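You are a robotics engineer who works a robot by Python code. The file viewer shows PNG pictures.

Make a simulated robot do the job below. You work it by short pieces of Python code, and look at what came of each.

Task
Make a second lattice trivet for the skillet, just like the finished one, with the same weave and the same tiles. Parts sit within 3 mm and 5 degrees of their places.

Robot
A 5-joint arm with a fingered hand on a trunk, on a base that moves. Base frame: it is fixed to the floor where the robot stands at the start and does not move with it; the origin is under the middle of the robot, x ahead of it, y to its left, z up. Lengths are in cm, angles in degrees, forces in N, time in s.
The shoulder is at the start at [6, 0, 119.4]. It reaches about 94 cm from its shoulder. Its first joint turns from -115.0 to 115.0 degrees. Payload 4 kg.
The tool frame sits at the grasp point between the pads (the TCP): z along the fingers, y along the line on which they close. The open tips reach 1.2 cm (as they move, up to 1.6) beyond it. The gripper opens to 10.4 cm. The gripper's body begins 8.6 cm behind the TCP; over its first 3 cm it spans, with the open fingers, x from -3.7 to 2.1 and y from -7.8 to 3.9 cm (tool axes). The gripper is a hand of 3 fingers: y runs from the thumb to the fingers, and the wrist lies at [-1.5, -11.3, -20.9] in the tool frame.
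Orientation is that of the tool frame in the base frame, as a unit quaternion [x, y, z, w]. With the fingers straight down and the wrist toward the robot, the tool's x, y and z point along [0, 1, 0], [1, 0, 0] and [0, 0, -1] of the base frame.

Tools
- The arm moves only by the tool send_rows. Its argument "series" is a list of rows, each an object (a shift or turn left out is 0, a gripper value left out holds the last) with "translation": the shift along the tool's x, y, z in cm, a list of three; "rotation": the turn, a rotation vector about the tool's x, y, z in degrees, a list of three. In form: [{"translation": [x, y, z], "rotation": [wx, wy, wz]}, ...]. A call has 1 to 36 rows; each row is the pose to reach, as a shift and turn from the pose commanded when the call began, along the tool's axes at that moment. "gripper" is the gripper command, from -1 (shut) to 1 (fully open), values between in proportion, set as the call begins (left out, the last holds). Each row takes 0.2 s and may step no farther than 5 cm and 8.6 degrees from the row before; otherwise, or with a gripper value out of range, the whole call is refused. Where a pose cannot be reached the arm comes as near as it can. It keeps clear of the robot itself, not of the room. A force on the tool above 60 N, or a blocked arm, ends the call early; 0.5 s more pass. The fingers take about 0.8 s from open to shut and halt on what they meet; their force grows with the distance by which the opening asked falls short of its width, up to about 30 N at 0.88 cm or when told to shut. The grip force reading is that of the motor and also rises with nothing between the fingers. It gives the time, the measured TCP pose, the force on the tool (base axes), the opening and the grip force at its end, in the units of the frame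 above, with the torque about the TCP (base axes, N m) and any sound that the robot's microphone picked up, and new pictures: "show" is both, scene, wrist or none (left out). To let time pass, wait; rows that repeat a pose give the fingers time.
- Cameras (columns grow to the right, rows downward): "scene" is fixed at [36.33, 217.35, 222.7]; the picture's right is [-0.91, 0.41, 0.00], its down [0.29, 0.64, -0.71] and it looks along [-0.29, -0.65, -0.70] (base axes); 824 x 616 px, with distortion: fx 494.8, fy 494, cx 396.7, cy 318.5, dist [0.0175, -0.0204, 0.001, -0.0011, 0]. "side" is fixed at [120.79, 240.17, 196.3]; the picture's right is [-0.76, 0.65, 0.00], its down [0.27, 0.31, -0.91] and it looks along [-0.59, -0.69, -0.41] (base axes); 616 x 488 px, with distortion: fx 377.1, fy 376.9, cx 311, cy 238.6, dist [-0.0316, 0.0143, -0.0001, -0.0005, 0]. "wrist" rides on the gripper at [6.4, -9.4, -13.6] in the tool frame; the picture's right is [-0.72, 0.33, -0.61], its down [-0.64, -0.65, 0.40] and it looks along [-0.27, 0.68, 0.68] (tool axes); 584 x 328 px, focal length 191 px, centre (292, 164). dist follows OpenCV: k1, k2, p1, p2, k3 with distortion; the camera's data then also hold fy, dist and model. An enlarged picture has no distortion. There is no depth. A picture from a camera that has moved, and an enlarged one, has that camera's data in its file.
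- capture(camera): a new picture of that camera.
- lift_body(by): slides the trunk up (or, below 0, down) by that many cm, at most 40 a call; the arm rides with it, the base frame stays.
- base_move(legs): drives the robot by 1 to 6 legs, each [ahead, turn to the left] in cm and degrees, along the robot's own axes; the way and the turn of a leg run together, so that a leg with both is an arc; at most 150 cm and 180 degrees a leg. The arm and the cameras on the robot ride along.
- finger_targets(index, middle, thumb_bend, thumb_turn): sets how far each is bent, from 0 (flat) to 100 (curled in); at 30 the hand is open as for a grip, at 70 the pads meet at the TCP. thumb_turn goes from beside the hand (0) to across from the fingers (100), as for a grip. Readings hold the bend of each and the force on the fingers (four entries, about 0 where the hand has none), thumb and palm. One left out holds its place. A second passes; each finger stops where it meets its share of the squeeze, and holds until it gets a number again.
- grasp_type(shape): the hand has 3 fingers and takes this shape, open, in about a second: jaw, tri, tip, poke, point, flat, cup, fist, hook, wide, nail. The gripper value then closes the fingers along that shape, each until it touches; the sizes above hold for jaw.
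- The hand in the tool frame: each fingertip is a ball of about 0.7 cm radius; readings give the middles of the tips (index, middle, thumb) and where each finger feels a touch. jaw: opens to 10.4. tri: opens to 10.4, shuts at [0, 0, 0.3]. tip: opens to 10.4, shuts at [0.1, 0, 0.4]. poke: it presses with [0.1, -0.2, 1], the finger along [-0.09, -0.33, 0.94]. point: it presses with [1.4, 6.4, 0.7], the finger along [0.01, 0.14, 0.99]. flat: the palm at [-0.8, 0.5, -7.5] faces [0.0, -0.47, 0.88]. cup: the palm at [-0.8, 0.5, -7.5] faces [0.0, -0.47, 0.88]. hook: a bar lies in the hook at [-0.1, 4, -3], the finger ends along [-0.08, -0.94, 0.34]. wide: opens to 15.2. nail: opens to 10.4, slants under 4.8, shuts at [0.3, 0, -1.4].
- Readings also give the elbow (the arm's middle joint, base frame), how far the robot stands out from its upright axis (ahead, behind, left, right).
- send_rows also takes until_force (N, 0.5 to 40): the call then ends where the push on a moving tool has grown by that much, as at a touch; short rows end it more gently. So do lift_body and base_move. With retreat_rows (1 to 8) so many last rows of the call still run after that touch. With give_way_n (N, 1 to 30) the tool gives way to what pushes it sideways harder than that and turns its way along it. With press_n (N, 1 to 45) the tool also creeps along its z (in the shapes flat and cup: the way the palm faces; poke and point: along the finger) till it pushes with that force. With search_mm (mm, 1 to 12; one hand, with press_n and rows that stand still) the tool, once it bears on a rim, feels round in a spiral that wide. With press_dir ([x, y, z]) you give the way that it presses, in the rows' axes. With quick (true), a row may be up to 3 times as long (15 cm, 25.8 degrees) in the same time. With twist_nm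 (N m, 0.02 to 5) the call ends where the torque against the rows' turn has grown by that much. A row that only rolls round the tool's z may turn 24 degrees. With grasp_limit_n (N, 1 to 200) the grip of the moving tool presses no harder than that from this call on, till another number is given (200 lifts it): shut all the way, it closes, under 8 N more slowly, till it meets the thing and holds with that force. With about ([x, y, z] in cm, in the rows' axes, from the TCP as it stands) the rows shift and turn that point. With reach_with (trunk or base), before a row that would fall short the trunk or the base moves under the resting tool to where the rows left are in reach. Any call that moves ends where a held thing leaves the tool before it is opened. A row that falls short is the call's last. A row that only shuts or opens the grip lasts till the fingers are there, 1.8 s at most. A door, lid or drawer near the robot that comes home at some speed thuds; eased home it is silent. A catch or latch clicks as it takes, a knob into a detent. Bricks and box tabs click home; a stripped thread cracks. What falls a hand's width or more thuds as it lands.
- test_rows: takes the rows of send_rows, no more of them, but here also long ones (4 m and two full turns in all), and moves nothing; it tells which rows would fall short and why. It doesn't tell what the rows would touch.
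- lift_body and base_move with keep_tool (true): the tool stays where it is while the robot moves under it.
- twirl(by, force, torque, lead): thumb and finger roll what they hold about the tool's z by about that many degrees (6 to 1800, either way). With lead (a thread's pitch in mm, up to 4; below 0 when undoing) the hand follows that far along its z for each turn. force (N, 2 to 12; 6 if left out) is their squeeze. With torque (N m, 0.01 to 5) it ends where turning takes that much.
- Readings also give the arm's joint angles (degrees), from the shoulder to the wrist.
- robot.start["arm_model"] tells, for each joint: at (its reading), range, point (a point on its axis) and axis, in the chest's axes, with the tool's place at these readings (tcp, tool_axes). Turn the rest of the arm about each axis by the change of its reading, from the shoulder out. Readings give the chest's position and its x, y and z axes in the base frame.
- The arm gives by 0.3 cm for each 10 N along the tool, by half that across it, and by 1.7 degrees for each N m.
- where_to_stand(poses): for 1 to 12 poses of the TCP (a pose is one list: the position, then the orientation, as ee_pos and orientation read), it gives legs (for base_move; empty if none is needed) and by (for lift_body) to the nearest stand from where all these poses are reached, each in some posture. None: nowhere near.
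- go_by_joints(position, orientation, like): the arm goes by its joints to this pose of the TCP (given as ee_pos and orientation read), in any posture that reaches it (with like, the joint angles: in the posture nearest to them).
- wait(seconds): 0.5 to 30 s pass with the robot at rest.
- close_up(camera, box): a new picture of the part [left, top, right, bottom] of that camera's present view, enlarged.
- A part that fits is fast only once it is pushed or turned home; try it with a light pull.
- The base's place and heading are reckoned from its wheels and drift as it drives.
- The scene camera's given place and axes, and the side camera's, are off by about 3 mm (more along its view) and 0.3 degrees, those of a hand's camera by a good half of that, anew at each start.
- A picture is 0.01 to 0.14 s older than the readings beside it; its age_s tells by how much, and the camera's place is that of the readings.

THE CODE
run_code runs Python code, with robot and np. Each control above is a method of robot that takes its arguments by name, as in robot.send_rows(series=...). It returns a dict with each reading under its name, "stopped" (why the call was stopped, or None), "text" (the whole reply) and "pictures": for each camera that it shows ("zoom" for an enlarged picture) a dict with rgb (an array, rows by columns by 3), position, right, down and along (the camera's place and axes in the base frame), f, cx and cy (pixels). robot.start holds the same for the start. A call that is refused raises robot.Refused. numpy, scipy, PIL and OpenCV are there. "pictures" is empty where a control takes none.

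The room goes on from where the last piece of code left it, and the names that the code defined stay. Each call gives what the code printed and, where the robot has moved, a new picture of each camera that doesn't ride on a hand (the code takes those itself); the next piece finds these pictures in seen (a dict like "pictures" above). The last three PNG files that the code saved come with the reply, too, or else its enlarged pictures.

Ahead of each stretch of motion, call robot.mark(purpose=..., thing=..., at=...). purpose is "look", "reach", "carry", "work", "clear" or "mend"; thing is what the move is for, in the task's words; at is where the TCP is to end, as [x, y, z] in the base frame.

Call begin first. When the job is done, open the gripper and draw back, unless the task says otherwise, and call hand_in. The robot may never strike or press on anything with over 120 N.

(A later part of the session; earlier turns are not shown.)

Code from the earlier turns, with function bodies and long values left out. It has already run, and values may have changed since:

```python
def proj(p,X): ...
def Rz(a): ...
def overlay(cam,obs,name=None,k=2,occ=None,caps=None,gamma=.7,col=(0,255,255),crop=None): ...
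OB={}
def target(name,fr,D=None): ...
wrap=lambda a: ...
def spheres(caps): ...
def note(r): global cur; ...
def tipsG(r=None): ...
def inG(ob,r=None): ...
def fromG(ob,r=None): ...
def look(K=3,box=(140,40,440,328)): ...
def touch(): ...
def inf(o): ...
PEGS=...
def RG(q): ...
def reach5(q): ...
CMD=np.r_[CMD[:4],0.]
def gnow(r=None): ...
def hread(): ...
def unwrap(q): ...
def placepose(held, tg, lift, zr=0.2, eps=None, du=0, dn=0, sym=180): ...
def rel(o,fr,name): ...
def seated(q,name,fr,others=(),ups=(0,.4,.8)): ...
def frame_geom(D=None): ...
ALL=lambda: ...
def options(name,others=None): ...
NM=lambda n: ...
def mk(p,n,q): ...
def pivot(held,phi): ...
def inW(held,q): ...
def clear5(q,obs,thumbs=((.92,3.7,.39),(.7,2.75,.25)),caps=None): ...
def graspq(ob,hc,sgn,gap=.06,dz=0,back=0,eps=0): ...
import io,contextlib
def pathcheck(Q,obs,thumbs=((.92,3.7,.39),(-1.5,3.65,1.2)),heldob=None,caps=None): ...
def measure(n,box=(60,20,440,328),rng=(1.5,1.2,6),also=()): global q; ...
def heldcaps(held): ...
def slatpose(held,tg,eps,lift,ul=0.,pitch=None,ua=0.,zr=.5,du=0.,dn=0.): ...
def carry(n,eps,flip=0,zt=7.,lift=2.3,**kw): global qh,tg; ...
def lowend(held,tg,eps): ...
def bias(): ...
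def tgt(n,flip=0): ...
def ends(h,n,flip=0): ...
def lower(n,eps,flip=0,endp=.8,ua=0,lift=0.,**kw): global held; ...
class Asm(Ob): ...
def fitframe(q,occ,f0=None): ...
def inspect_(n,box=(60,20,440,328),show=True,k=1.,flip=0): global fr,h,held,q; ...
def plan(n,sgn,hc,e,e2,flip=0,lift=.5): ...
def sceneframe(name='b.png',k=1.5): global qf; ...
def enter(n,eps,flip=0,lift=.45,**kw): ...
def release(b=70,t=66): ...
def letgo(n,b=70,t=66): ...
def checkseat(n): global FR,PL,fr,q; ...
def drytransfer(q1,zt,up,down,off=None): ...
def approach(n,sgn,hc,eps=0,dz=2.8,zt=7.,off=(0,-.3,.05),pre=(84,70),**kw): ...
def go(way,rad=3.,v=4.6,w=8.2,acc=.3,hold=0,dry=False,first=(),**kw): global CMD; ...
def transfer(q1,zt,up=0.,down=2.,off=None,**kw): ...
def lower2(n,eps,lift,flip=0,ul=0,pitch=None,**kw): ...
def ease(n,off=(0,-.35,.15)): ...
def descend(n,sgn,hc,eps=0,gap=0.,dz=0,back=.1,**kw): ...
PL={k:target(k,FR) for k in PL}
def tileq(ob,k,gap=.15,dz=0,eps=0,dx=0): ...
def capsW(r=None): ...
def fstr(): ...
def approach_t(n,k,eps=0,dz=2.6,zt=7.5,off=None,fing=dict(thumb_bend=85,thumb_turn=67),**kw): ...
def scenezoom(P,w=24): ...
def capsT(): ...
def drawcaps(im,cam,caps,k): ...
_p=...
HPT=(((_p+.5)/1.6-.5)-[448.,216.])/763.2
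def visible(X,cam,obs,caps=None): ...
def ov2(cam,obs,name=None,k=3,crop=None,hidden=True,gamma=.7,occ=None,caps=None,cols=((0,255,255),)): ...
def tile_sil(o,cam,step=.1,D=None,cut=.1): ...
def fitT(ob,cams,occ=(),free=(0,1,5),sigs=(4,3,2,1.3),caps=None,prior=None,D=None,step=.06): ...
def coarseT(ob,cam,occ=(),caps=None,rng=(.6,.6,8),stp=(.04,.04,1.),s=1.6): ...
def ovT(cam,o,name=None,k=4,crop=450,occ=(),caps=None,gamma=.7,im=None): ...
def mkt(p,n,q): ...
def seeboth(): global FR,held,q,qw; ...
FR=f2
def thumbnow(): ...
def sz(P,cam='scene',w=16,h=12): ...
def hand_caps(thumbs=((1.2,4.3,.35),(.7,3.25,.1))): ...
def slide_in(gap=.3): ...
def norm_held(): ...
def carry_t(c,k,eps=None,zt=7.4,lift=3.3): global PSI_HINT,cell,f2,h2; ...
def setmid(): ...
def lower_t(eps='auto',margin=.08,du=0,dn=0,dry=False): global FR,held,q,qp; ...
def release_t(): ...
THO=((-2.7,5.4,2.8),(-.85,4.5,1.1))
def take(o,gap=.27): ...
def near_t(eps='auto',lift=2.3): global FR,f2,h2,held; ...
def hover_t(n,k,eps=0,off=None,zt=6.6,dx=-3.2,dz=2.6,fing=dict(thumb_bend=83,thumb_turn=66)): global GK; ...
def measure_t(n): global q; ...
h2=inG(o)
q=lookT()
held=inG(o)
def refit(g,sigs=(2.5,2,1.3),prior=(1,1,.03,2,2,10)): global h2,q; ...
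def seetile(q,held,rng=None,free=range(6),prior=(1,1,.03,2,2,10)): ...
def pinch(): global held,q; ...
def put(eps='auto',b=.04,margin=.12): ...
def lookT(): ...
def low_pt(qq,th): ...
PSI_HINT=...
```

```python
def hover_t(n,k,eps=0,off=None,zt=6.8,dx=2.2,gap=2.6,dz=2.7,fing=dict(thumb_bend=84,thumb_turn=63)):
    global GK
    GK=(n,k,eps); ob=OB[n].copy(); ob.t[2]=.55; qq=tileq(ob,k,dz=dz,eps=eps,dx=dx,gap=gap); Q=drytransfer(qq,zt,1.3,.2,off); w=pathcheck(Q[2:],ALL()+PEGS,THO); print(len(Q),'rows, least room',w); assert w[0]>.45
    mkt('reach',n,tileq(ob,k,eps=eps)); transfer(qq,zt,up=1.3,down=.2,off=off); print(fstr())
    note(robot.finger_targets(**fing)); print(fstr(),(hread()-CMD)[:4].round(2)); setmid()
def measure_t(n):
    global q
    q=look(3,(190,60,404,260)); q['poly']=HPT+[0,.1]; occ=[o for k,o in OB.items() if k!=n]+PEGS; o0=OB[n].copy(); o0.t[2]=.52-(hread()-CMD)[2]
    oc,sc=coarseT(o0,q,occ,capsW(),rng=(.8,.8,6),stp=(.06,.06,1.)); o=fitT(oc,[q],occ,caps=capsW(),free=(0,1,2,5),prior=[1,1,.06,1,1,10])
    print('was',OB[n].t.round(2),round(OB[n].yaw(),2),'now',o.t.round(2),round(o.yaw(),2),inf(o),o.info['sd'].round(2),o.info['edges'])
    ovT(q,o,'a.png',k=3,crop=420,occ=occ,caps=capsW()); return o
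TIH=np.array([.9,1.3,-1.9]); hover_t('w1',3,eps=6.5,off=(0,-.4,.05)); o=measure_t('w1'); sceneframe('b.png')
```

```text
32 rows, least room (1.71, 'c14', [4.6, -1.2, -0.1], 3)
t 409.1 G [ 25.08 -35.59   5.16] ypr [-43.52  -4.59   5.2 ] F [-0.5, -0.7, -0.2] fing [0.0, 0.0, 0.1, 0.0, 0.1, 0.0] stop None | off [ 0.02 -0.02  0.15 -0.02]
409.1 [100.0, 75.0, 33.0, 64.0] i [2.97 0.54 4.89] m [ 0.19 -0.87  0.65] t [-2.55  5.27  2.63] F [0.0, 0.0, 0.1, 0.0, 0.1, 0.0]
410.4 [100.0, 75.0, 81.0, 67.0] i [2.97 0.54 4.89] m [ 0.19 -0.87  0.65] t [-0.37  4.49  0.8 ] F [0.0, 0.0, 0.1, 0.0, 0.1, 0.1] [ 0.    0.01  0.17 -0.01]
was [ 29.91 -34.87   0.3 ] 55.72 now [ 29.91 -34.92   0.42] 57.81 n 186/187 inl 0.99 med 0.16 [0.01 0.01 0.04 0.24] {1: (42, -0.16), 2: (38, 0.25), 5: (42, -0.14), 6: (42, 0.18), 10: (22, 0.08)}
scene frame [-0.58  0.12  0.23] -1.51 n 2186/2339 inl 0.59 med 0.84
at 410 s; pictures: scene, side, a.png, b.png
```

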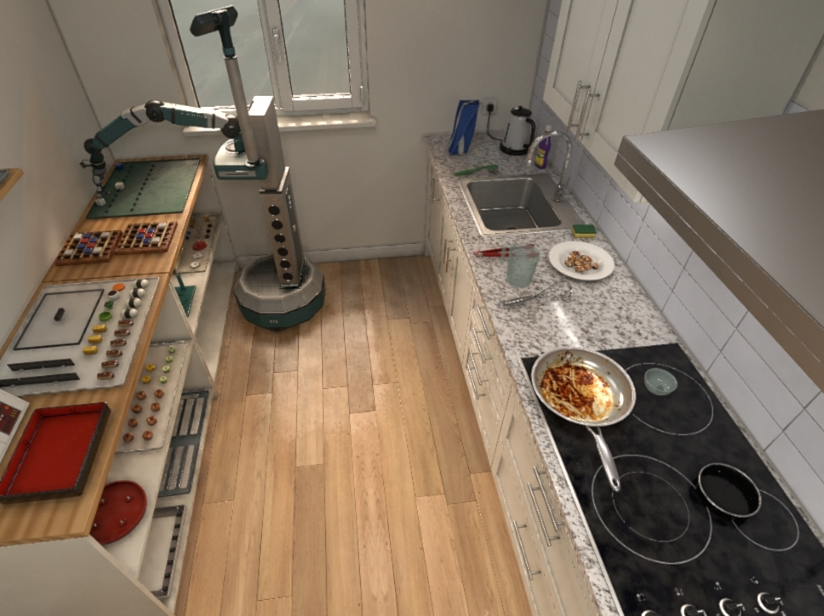

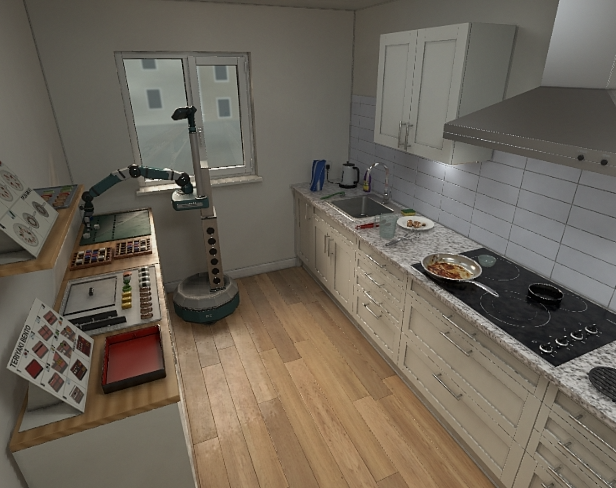

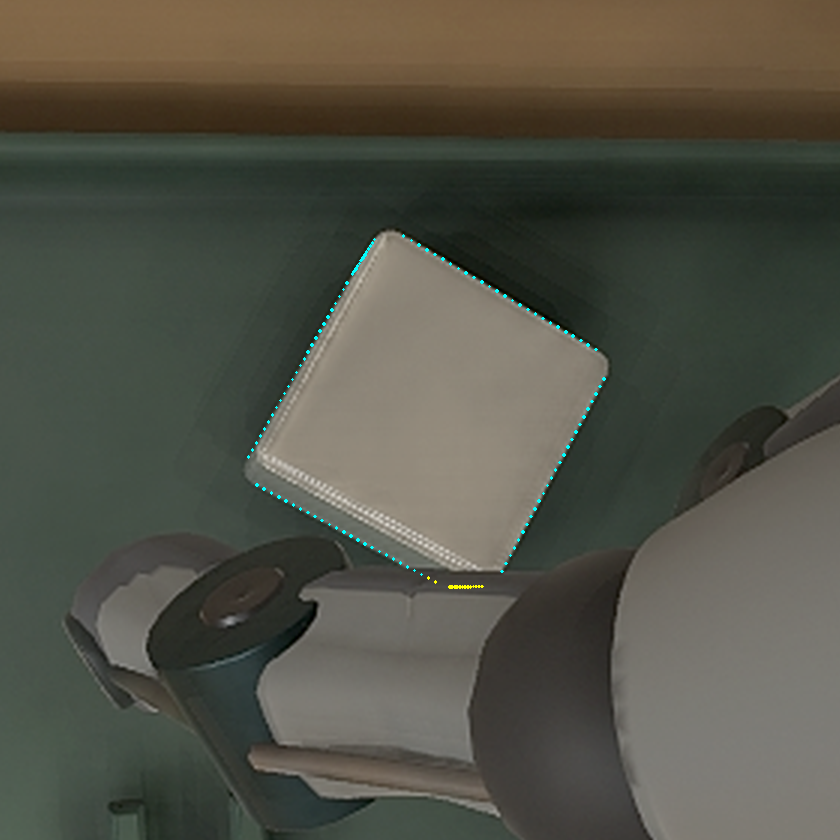

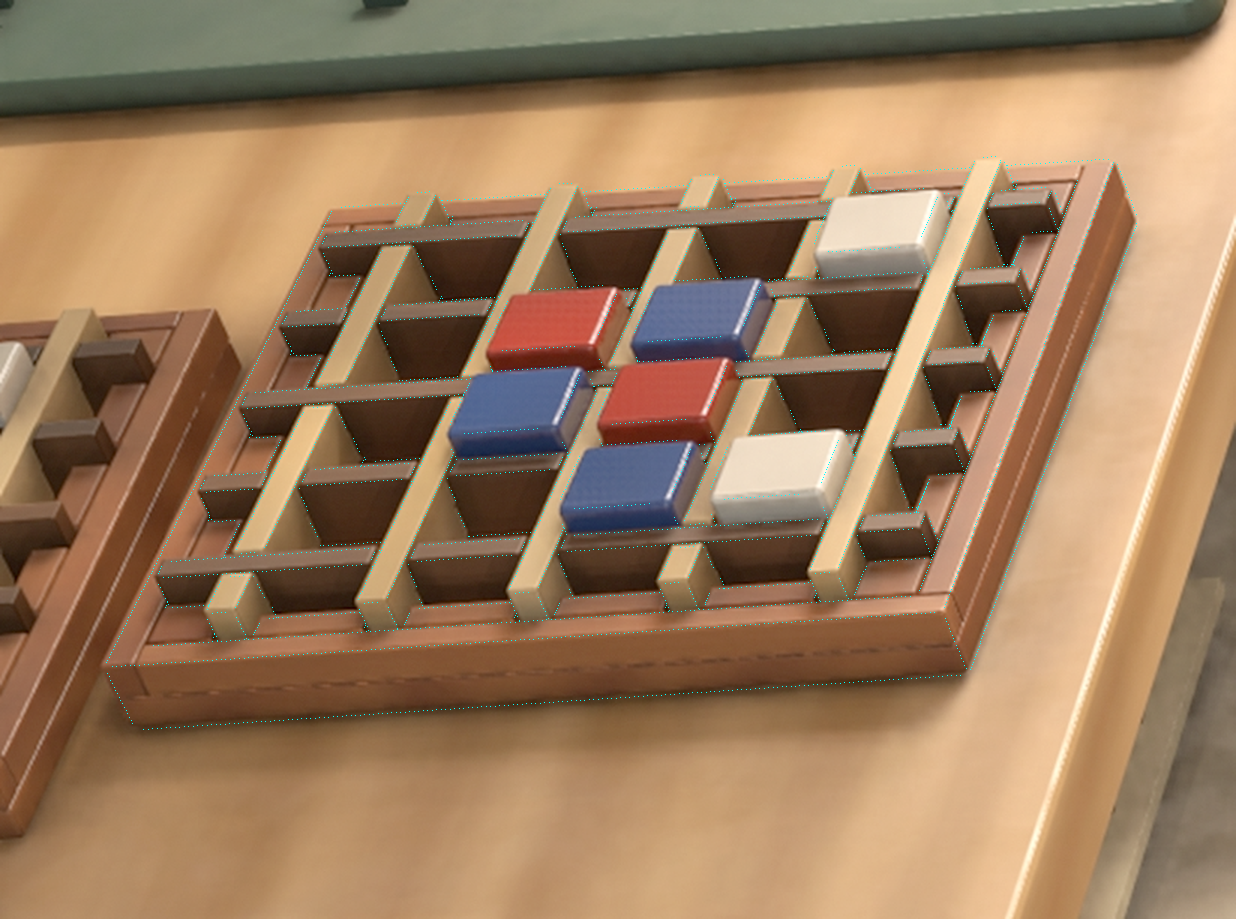

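```python
def slide_in(gap=.4):
    n,k,eps=GK; qg=tileq(OB[n],k,gap=gap,eps=eps); qm=tileq(OB[n],k,gap=gap,eps=eps,dz=2.3)
    with contextlib.redirect_stdout(io.StringIO()): Q=go([qm,qg],rad=1.1,v=1.3,w=4,dry=True)
    th=((.7,4.2,.3),(-.3,4.5,.7)); w=pathcheck(Q,[o for o in ALL() if o.name!=n]+PEGS,th); ws=[clear5(a,[OB[n]],th)[0][0] for a in Q]; print('room',w,ws,np.round(reach5(qg),1)); assert w[0]>.25 and min(ws)>.03
    mkt('reach',n,qg); go([qm,qg],rad=1.1,v=1.3,w=4); print(fstr())
take(o,gap=.42)
```

```text
room (1.95, 'peg', [0.2, -0.9, 0.7], 8) [1.82, 1.66, 1.52, 1.35, 0.74, 0.34, 0.21, 0.17, 0.12] [69.1 47.1  5.9]
t 412.7 G [ 28.28 -35.61   2.19] ypr [-41.46  -4.7    5.04] F [-0.2, -0.5, -1.0] fing [0.0, 0.1, 0.0, 0.0, 0.1, 0.0] stop None | off [ 0.1  -0.    0.02 -0.06]
412.7 [100.0, 75.0, 86.0, 69.0] i [2.97 0.54 4.89] m [ 0.19 -0.87  0.65] t [0.85 4.2  0.36] F [0.0, 0.1, 0.0, 0.0, 0.1, 0.0]
413.6 [100.0, 75.0, 88.0, 76.0] i [2.97 0.54 4.89] m [ 0.19 -0.87  0.65] t [0.73 3.48 0.09] F [0.1, 9.0, 0.1, 0.0, 10.4, 0.0] [0.3, 0.6, 2.6] [None, array([ 1.52, -0.02, -0.04]), array([0.74, 2.94, 0.5 ])]
held w1 t=[ 0.73  1.18 -1.94] ypr=[100.22   4.1    5.34] n 103/103 inl 1.00 med 0.13 {1: (15, -0.17), 3: (42, 0.07), 5: (5, -0.49), 6: (5, -0.04), 10: (14, -0.13), 11: (22, 0.03)}
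at 414 s; pictures: scene, side, a.png
```

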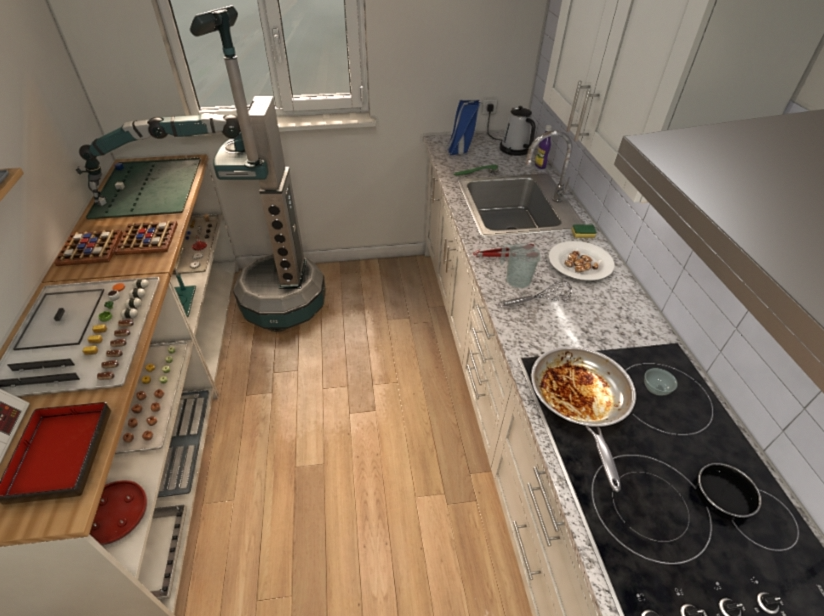

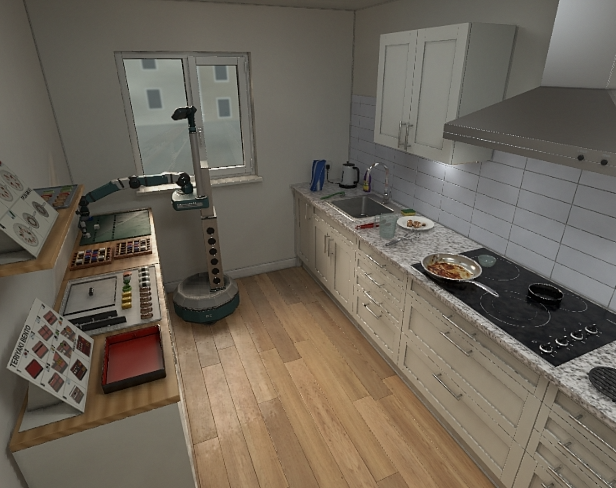

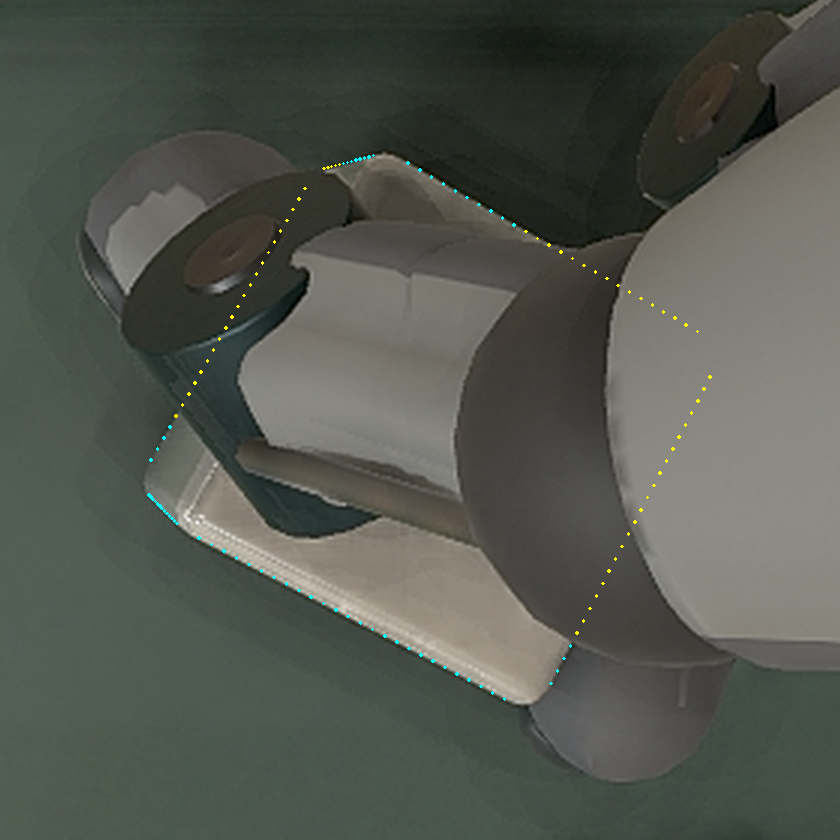

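```python
carry_t((4,1),0,zt=7.4)
```

```text
place [  4.23   4.69   4.   -11.15   6.63] w1 t=[5.32 5.85 2.23] ypr=[-1.05  0.75  0.69] [66.4 56.3 45.1] [(0.02, 'L1', [3.4, -1.1, -0.1]), (0.05, 'D4', [1.9, -1.0, 0.0]), (0.54, 'D5', [0.7, 3.5, 0.1])]
16 (1.31, 'D4', [2.0, 0.3, -1.6], 13) (2.31, 'D4', [4.6, -1.2, -0.1], 13)
t 417.2 G [4.1  4.71 6.35] ypr [-11.29  -4.02   5.74] F [1.2, 0.7, -0.1] fing [0.0, 10.0, 0.0, 0.0, 10.0, 0.1] stop None | off [-0.13  0.02  0.05  0.06]
417.2 [100.0, 75.0, 86.0, 77.0] i [2.97 0.54 4.89] m [ 0.07 -1.04  0.66] t [0.49 3.54 0.08] F [0.0, 10.0, 0.0, 0.0, 10.0, 0.1]
held w1 t=[ 0.66  1.13 -1.98] ypr=[11.34  5.98 -4.89] n 99/99 inl 0.94 med 0.12 {1: (5, 0.27), 2: (4, -0.1), 5: (42, -0.01), 7: (13, -0.34), 9: (22, -0.03), 11: (13, -0.07)}
frame frame t=[-0.77  0.    0.16] ypr=[-1.27  0.28  0.05] n 2026/3360 inl 0.78 med 0.57
at 417 s; pictures: scene, side, a.png, b.png
```

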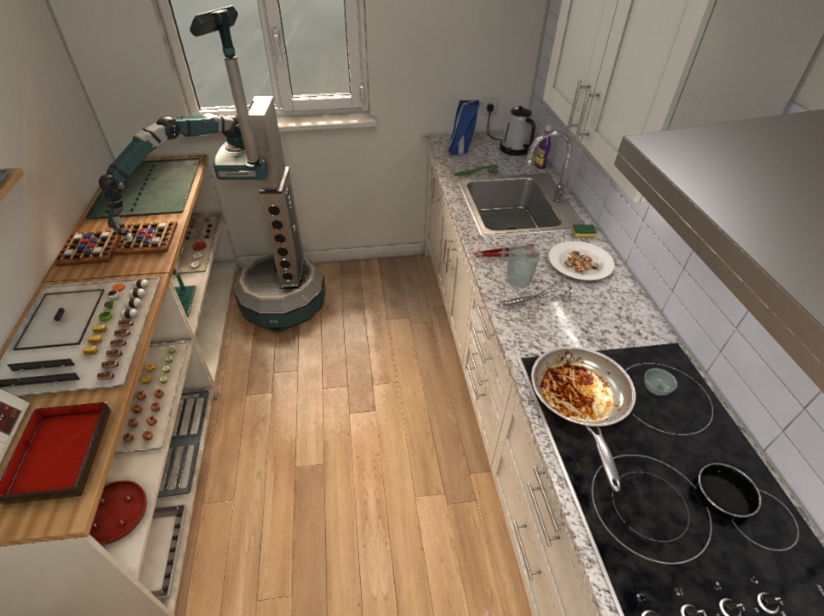

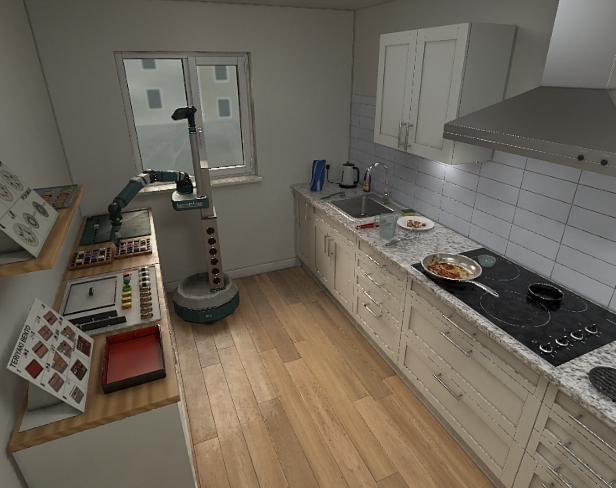

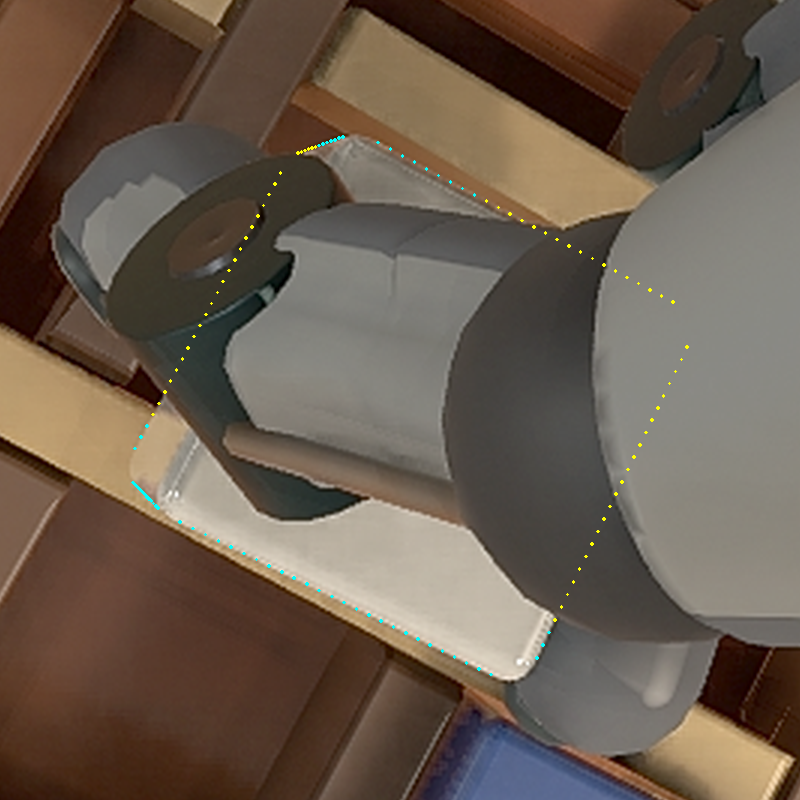

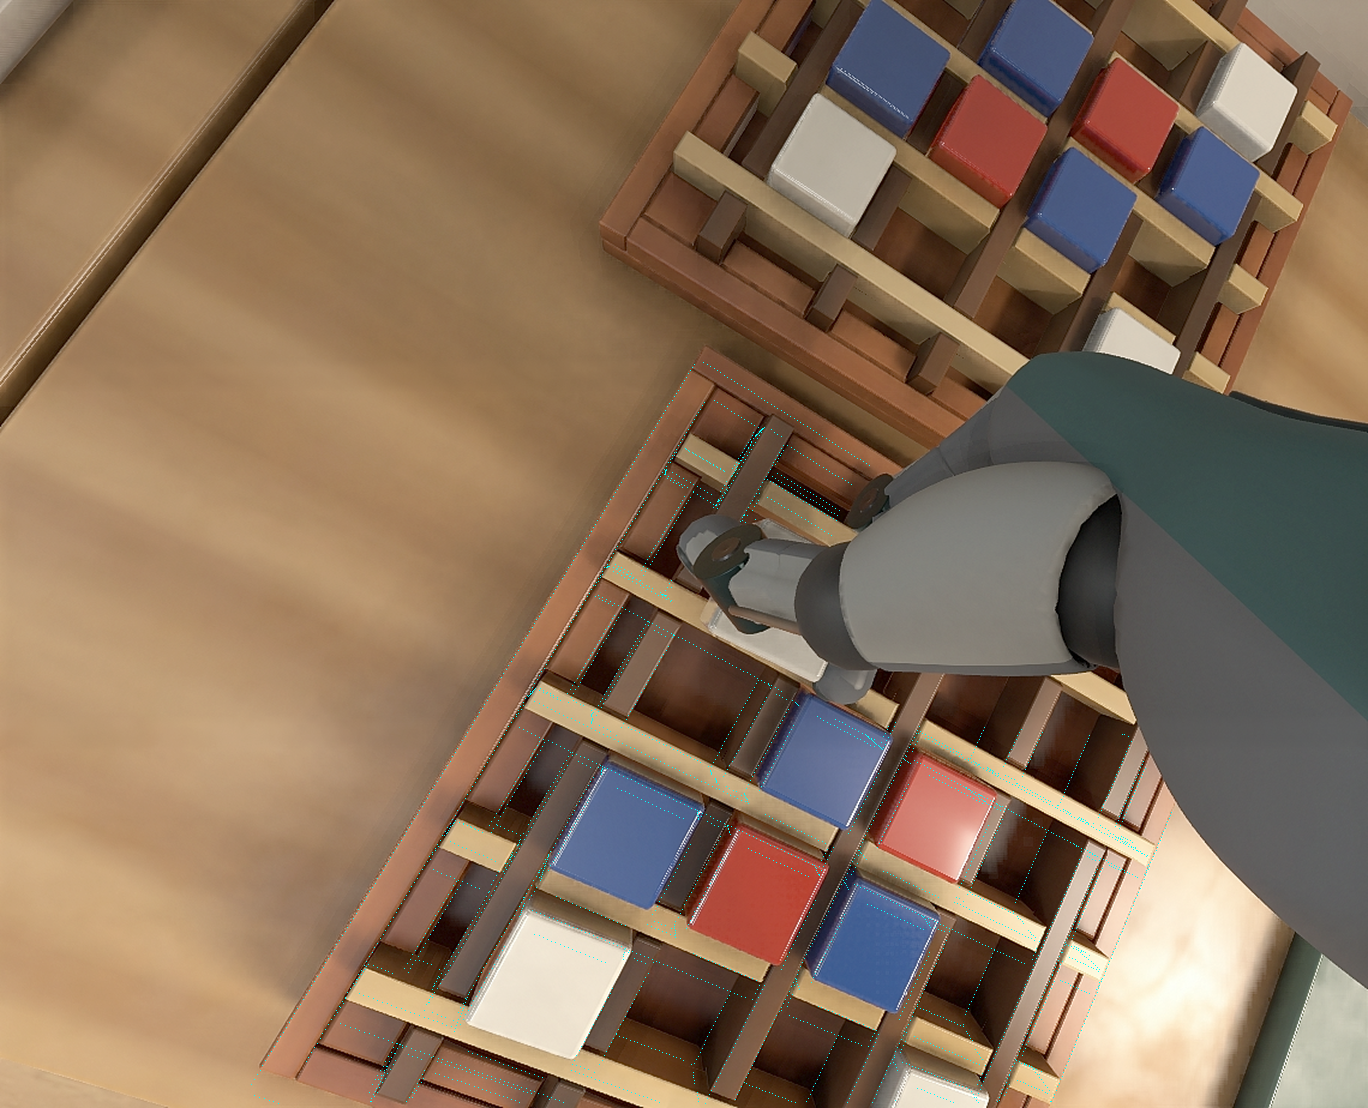

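```python
_fitframe1=fitframe
def fitframe(q,occ,f0=None):
    C=[]
    for dx,dy in ((0,0),(.35,0),(-.35,0),(0,.35),(0,-.35)):
        f=(f0 or FR).copy(); f.t=f.t+[dx,dy,0]; f=_fitframe1(q,occ,f); C.append((f.info['n']*f.info['inl'],f))
        if f.info['n']>.93*f.info['of'] and f.info['inl']>.7: break
    return max(C,key=lambda c:c[0])[1]
f2=fitframe(qw,[fromG(h2)]); print(f2,inf(f2)); overlay(qw,[Asm(f2,list(PL))],'b.png',k=1.2,occ=[Asm(f2,list(PL)),fromG(h2)],caps=capsW()); _h=held; lower_t(dry=True); held=_h
```

```text
frame t=[-0.28 -0.02  0.12] ypr=[-1.33  0.29 -0.2 ] n 3351/3460 inl 0.74 med 0.57
lift 1.05 [  4.8    4.73   3.98 -12.9    6.63] w1 t=[5.85 5.84 2.16] ypr=[-1.25  1.39 -0.1 ] [(0.11, 'L1', [3.7, -1.2, -0.1]), (0.16, 'D4', [1.8, -1.2, 0.0]), (0.63, 'D5', [0.5, 3.5, 0.1])]
at 417 s; pictures: b.png
```

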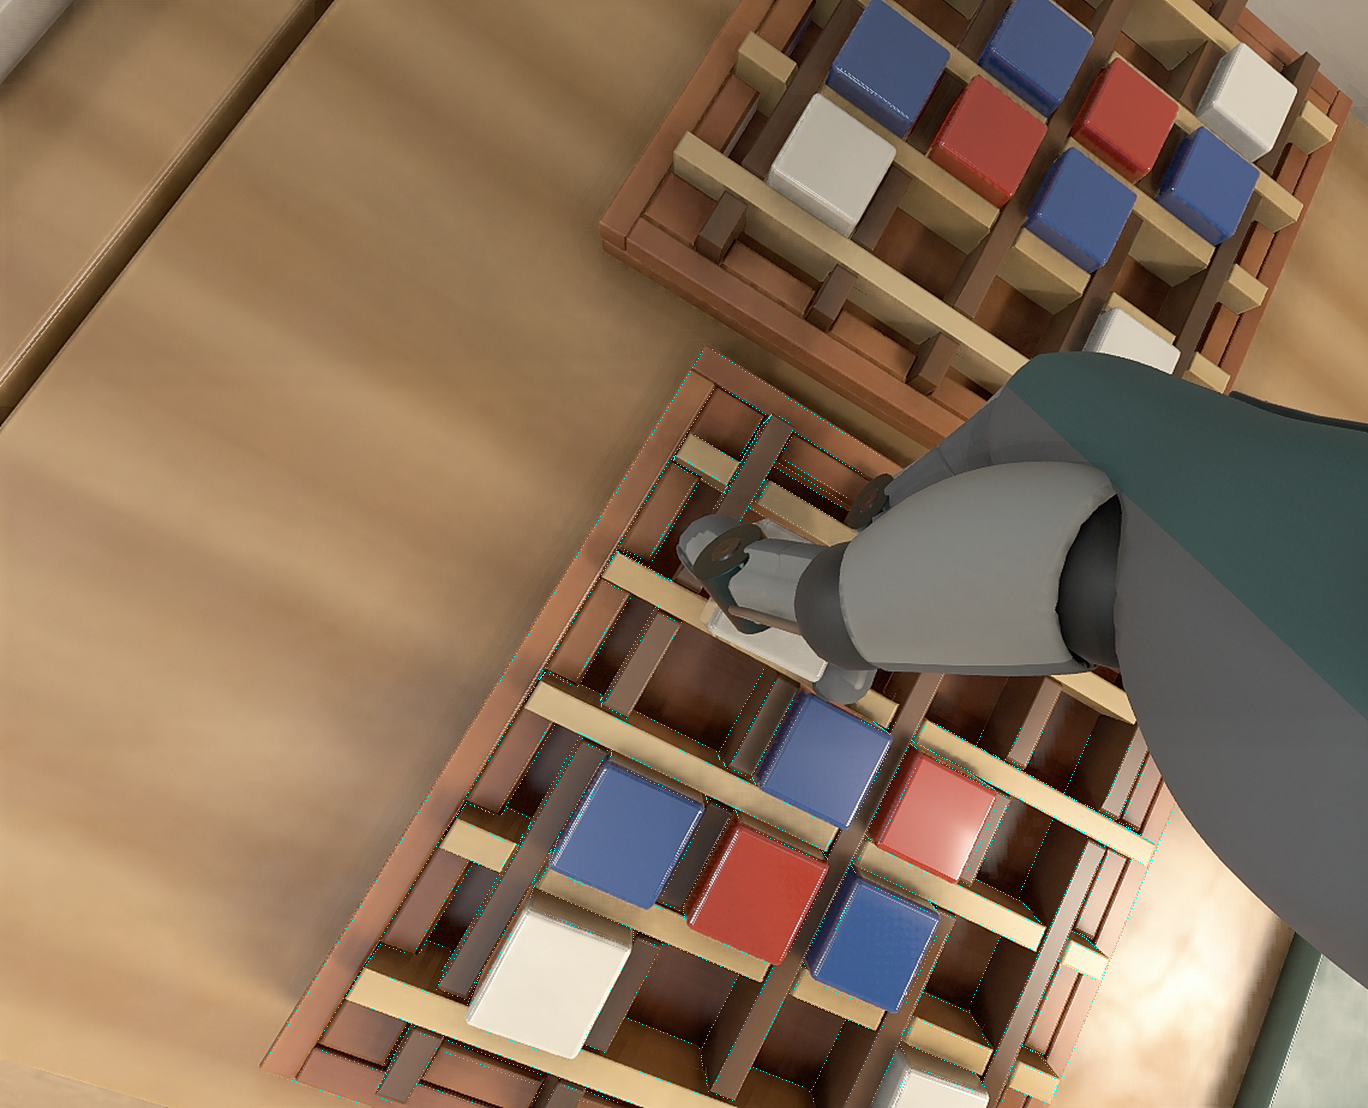

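```python
def put(eps='auto',b=.04,margin=.12,comp=.6):
    d=Rz(PSI_HINT)@[0,-b,0]; d[:2]+=comp*(hread()-CMD)[:2]; lower_t(eps=eps,margin=margin,du=d[0],dn=d[1])
    if cur['stopped'] or np.linalg.norm(cur['ft_force'][:2])>2 or cur['ft_force'][2]>1.5: print('not released'); return
    release_t()
put(comp=.5)
```

```text
lift 1.10 [  4.73   4.7    4.03 -12.9    6.63] w1 t=[5.78 5.81 2.21] ypr=[-1.25  1.39 -0.1 ] [(0.16, 'L1', [3.7, -1.2, -0.1]), (0.22, 'D4', [1.8, -1.2, 0.0]), (0.64, 'c32', [0.0, -1.0, 0.7])]
t 419.2 G [4.71 4.8  4.13] ypr [-12.98  -3.87   5.84] F [0.4, 0.9, -0.5] fing [0.0, 9.8, 0.0, 0.0, 9.9, 0.1] stop None | off [-0.02  0.11  0.1   0.12]
419.2 [100.0, 75.0, 86.0, 77.0] i [2.97 0.54 4.89] m [ 0.07 -1.04  0.66] t [0.49 3.54 0.08] F [0.0, 9.8, 0.0, 0.0, 9.9, 0.1]
held w1 t=[ 0.66  1.14 -1.98] ypr=[11.32  5.99 -4.59] | vs seat [-0.08 -0.03  1.14] n 98/98 inl 1.00 med 0.12
420.5 [100.0, 75.0, 35.0, 63.0] i [2.97 0.54 4.89] m [ 0.21 -0.89  0.62] t [-0.97  5.23  1.56] F [0.1, 0.3, 0.0, 0.0, 0.1, 0.0] [-0.5, 0.0, -0.1] [None, array([ 1.5 , -0.05, -0.38]), None]
at 420 s; pictures: scene, side, a.png, b.png
```

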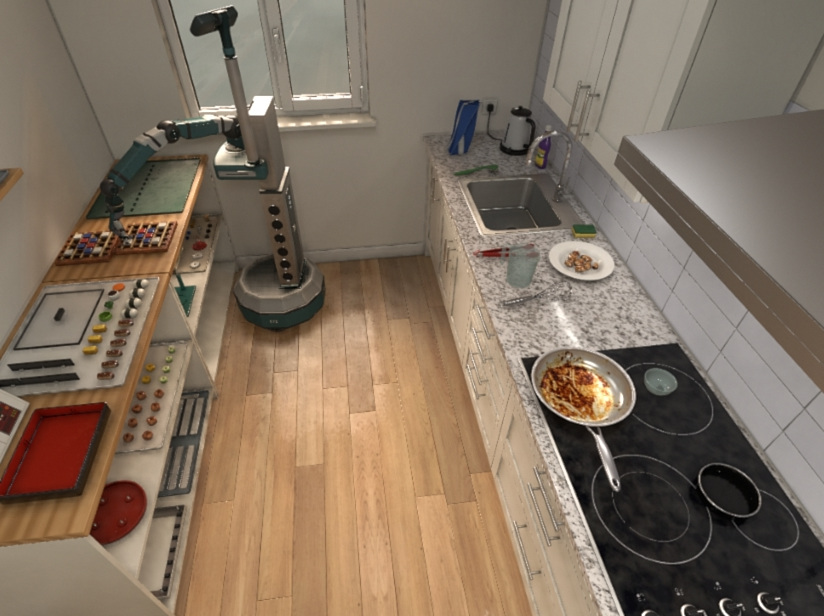

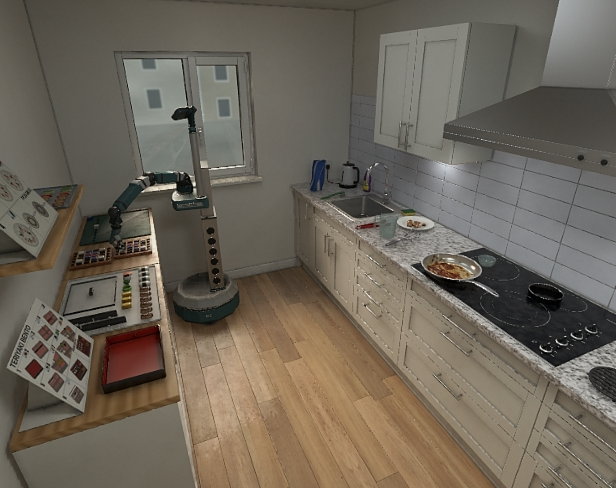

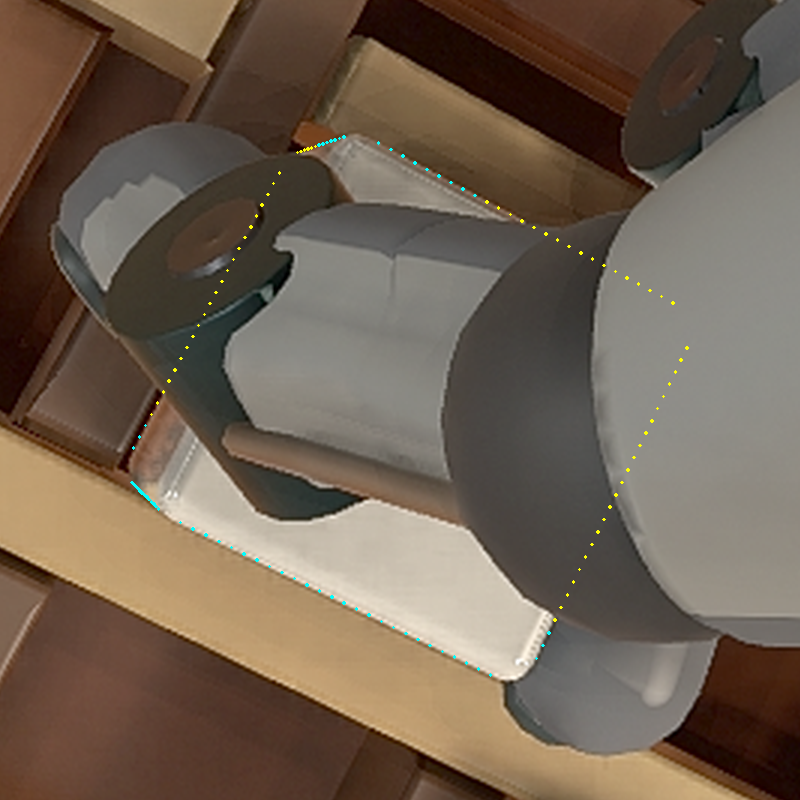

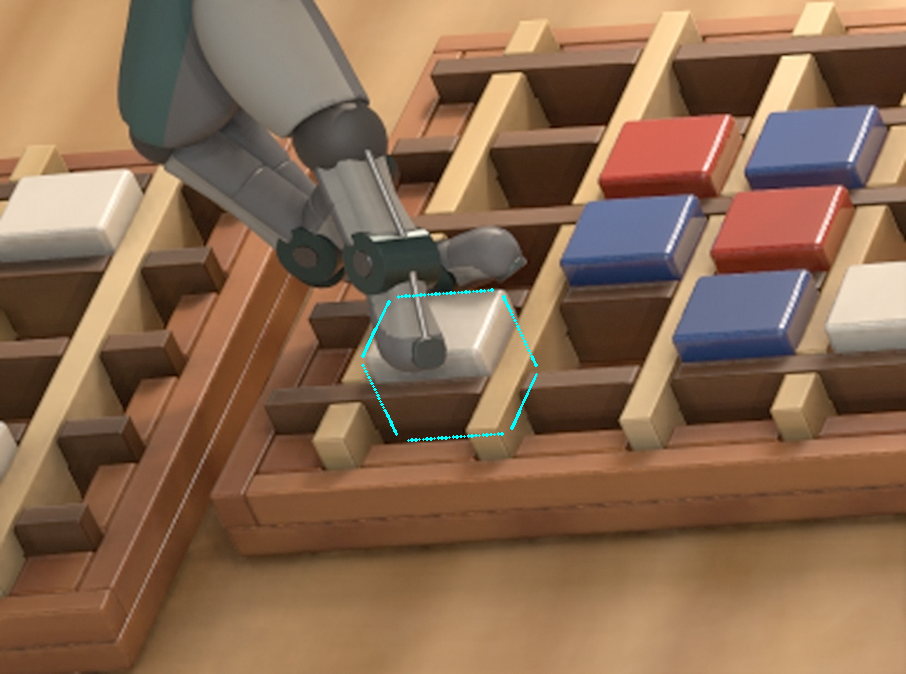

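```python
TIH=np.array([.9,1.3,-1.8]); TY=10.; hover_t('b4',3,eps=10.5,off=(0,-.3,.1),zt=7.2,dz=3.); o=measure_t('b4'); sceneframe('b.png')
for eps in (9.5,10,10.5,11):
    qq=tileq(o,3,gap=.5,eps=eps); h=o.copy(); h.t=RG(qq).T@(o.t-qq[:3]); h.R=RG(qq).T@o.R; h.R=h.R@Rz(-90*np.round(h.yaw()/90))
    print(eps,qq.round(2),np.round(reach5(qq),2),h,low_pt(qq,((.7,4.2,.3),)),clear5(qq,[o],((.8,4.2,.3),))[0],clear5(qq,PEGS,((.8,4.2,.3),))[0])
```

```text
23 rows, least room (2.45, 'wall', None, 20)
t 425.6 G [ 29.48 -68.22   5.11] ypr [-126.32    3.21    9.96] F [0.2, 0.1, -0.5] fing [0.0, 0.1, 0.0, 0.1, 0.1, 0.0] stop None | off [-0.15 -0.08 -0.12  0.01]
425.6 [100.0, 75.0, 35.0, 66.0] i [2.97 0.54 4.89] m [ 0.21 -0.89  0.62] t [-2.74  5.28  2.85] F [0.0, 0.1, 0.0, 0.1, 0.1, 0.0]
426.9 [100.0, 75.0, 79.0, 67.0] i [2.97 0.54 4.89] m [ 0.21 -0.89  0.62] t [-0.26  4.47  0.82] F [0.0, 0.0, 0.0, 0.0, 0.0, 0.1] [-0.15 -0.06 -0.14  0.01]
was [ 30.79 -72.9    0.3 ] -26.63 now [ 30.64 -73.12   0.67] -24.35 n 212/212 inl 1.00 med 0.11 [0.   0.   0.03 0.2 ] {1: (42, -0.05), 2: (42, 0.19), 5: (42, 0.01), 7: (42, 0.05), 9: (22, 0.3), 11: (22, 0.07)}
scene frame [-0.48 -0.05  0.12] -1.49 n 2127/2327 inl 0.64 med 0.75
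9.5 [  29.77  -71.4     2.35 -124.35    9.5 ] [ 69.44 102.58 -21.77] b4 t=[ 0.99  1.4  -1.89] ypr=[10.04 -0.43 -9.49] (0.95, 33.8) (0.05, 'b4', [0.7, 4.1, 0.6]) (1.14, 'peg', [3.8, -1.1, -0.1])
10 [  29.78  -71.4     2.35 -124.35   10.  ] [ 69.25 102.58 -21.77] b4 t=[ 1.    1.37 -1.9 ] ypr=[10.04 -0.45 -9.99] (0.92, 33.8) (0.05, 'b4', [0.7, 4.1, 0.6]) (1.14, 'peg', [3.8, -1.1, -0.1])
10.5 [  29.79  -71.41    2.34 -124.35   10.5 ] [ 69.07 102.58 -21.77] b4 t=[ 1.    1.35 -1.9 ] ypr=[ 10.04  -0.47 -10.49] (0.9, 33.8) (0.05, 'b4', [0.7, 4.1, 0.6]) (1.15, 'peg', [3.8, -1.1, -0.1])
11 [  29.79  -71.41    2.34 -124.35   11.  ] [ 68.88 102.58 -21.77] b4 t=[ 1.    1.33 -1.9 ] ypr=[ 10.05  -0.49 -10.99] (0.87, 33.8) (0.06, 'b4', [0.7, 4.1, 0.6]) (1.15, 'peg', [3.8, -1.1, -0.1])
at 427 s; pictures: scene, side, a.png, b.png
```

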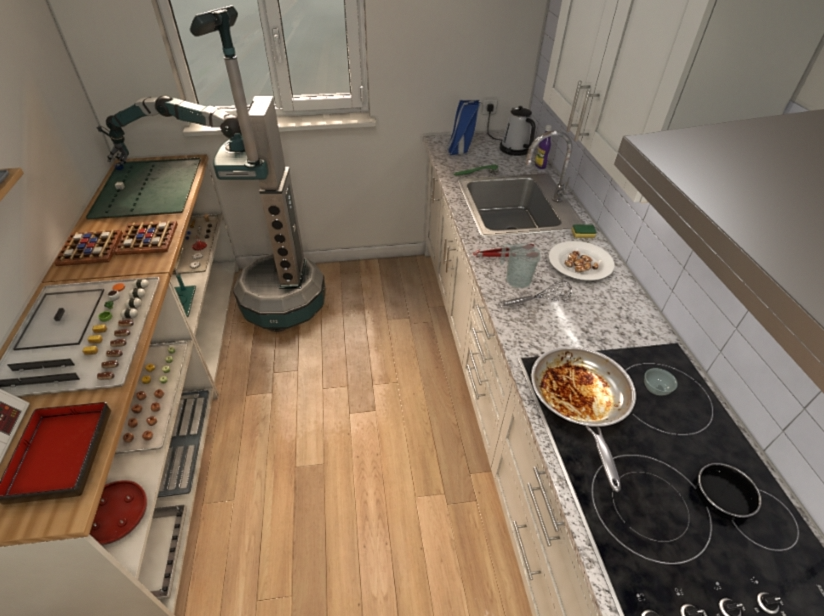

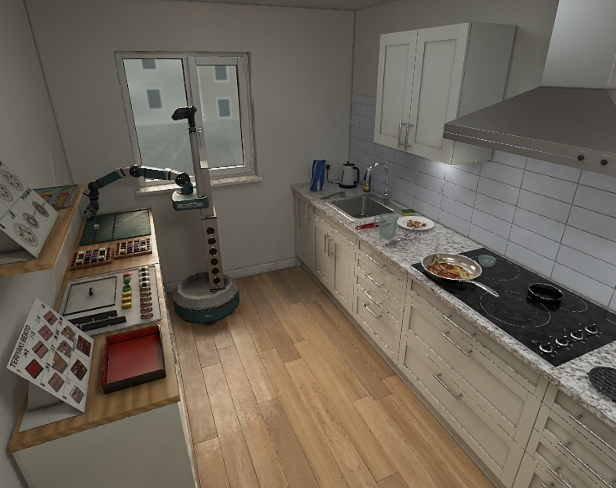

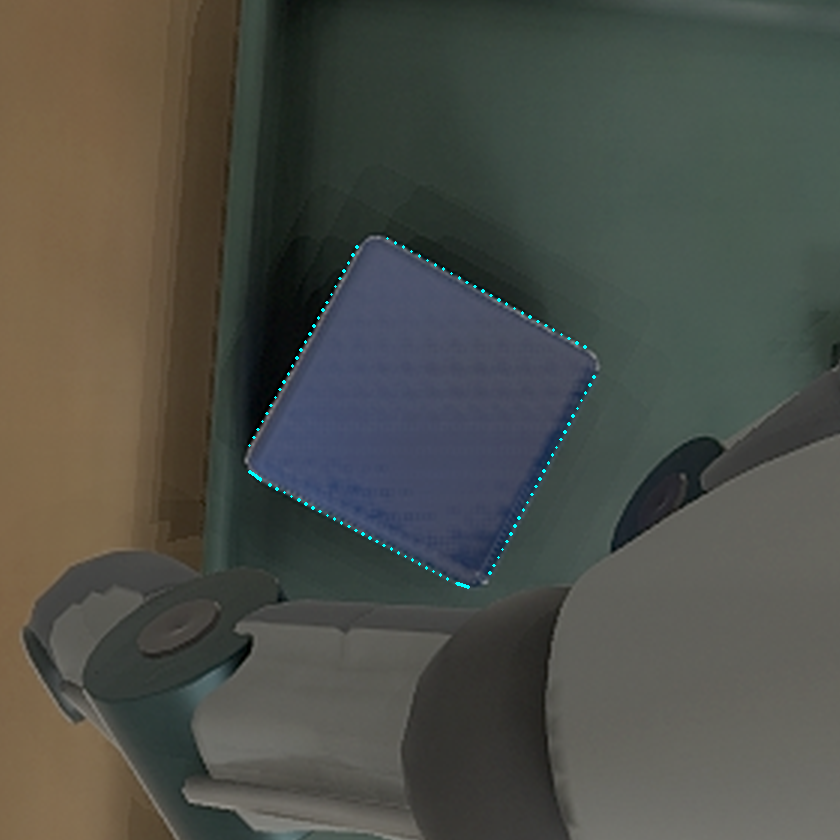

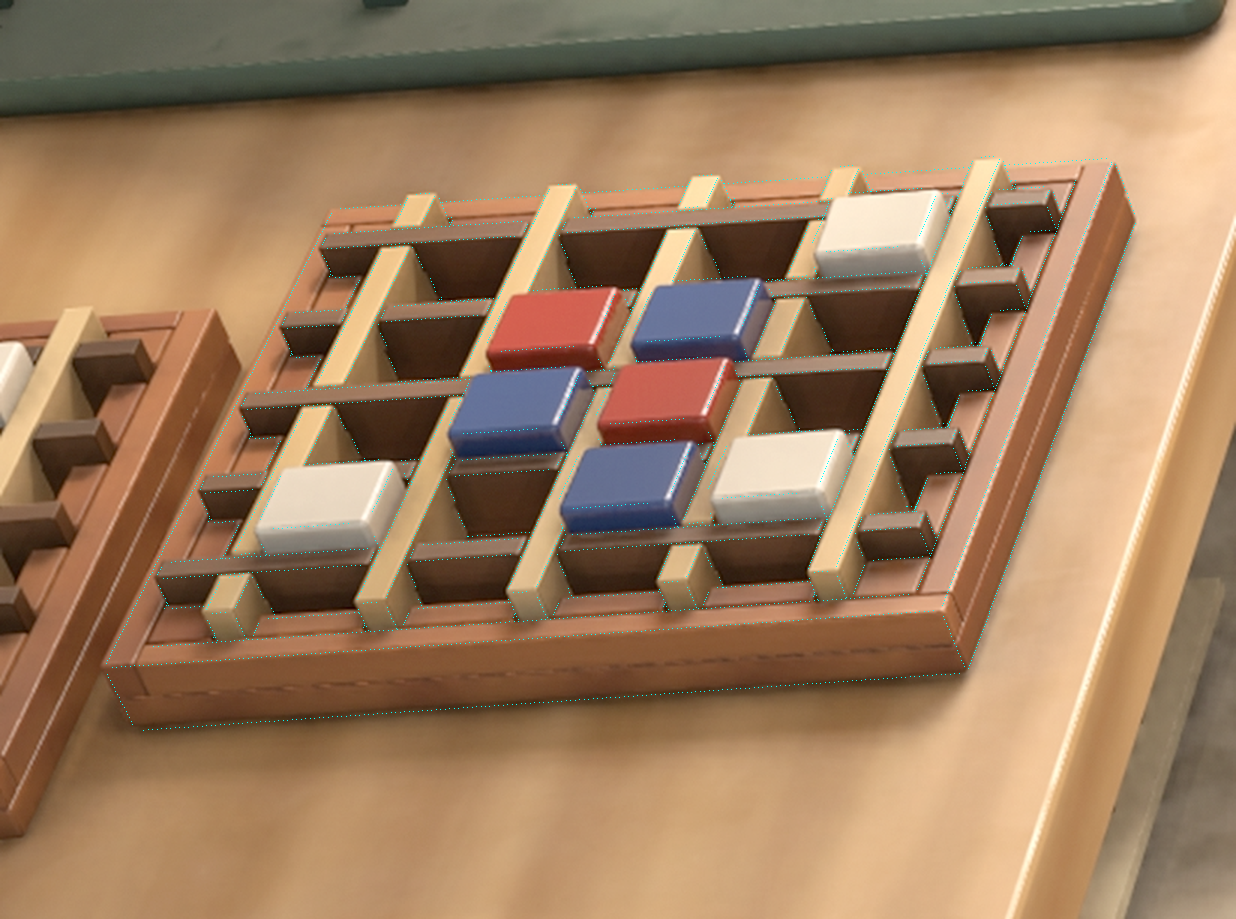

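```python
TIH=np.array([.8,1.3,-1.67]); GK=('b4',3,9.5)
def pinch():
    global held,q
    n=GK[0]; note(robot.finger_targets(thumb_bend=87,thumb_turn=85)); print(fstr(),cur['ft_force'],touch()); setmid()
    g=inG(OB[n]); g.t[1]-=GAP; q=lookT(); o=seetile(q,g,rng=(.35,.35,7),prior=(1,1,.04,2,2,10)); held=inG(o); norm_held(); print('held',held,inf(o),o.info['edges']); ovT(q,o,'a.png',k=3,crop=420)
GAP=.4; take(o,gap=.44)
```

```text
room (1.12, 'peg', [3.5, -1.1, -0.1], 8) [2.13, 1.9, 1.61, 1.08, 0.58, 0.26, 0.22, 0.11, 0.04] [ 69.4 102.5 -21.9]
t 429.1 G [ 29.62 -71.69   2.24] ypr [-124.33    2.05    9.54] F [-0.4, 0.1, 0.0] fing [0.0, 0.1, 0.1, 0.0, 0.0, 0.0] stop None | off [-0.07 -0.14  0.02 -0.15]
429.1 [100.0, 75.0, 87.0, 69.0] i [2.97 0.54 4.89] m [ 0.21 -0.89  0.62] t [0.56 4.21 0.36] F [0.0, 0.1, 0.1, 0.0, 0.0, 0.0]
430.1 [100.0, 75.0, 84.0, 76.0] i [2.97 0.54 4.89] m [ 0.21 -0.89  0.62] t [0.49 3.62 0.1 ] F [0.0, 8.7, 0.0, 0.0, 10.3, 0.0] [0.6, -0.1, 2.7] [None, array([ 1.55, -0.13, -0.25]), array([0.68, 3.04, 0.44])]
held b4 t=[ 0.83  1.05 -1.84] ypr=[ 13.33   0.22 -10.44] n 99/99 inl 0.98 med 0.24 {1: (8, -0.34), 3: (42, 0.05), 5: (7, -0.13), 6: (1, -0.99), 10: (19, -0.24), 11: (22, -0.05)}
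at 430 s; pictures: scene, side, a.png
```

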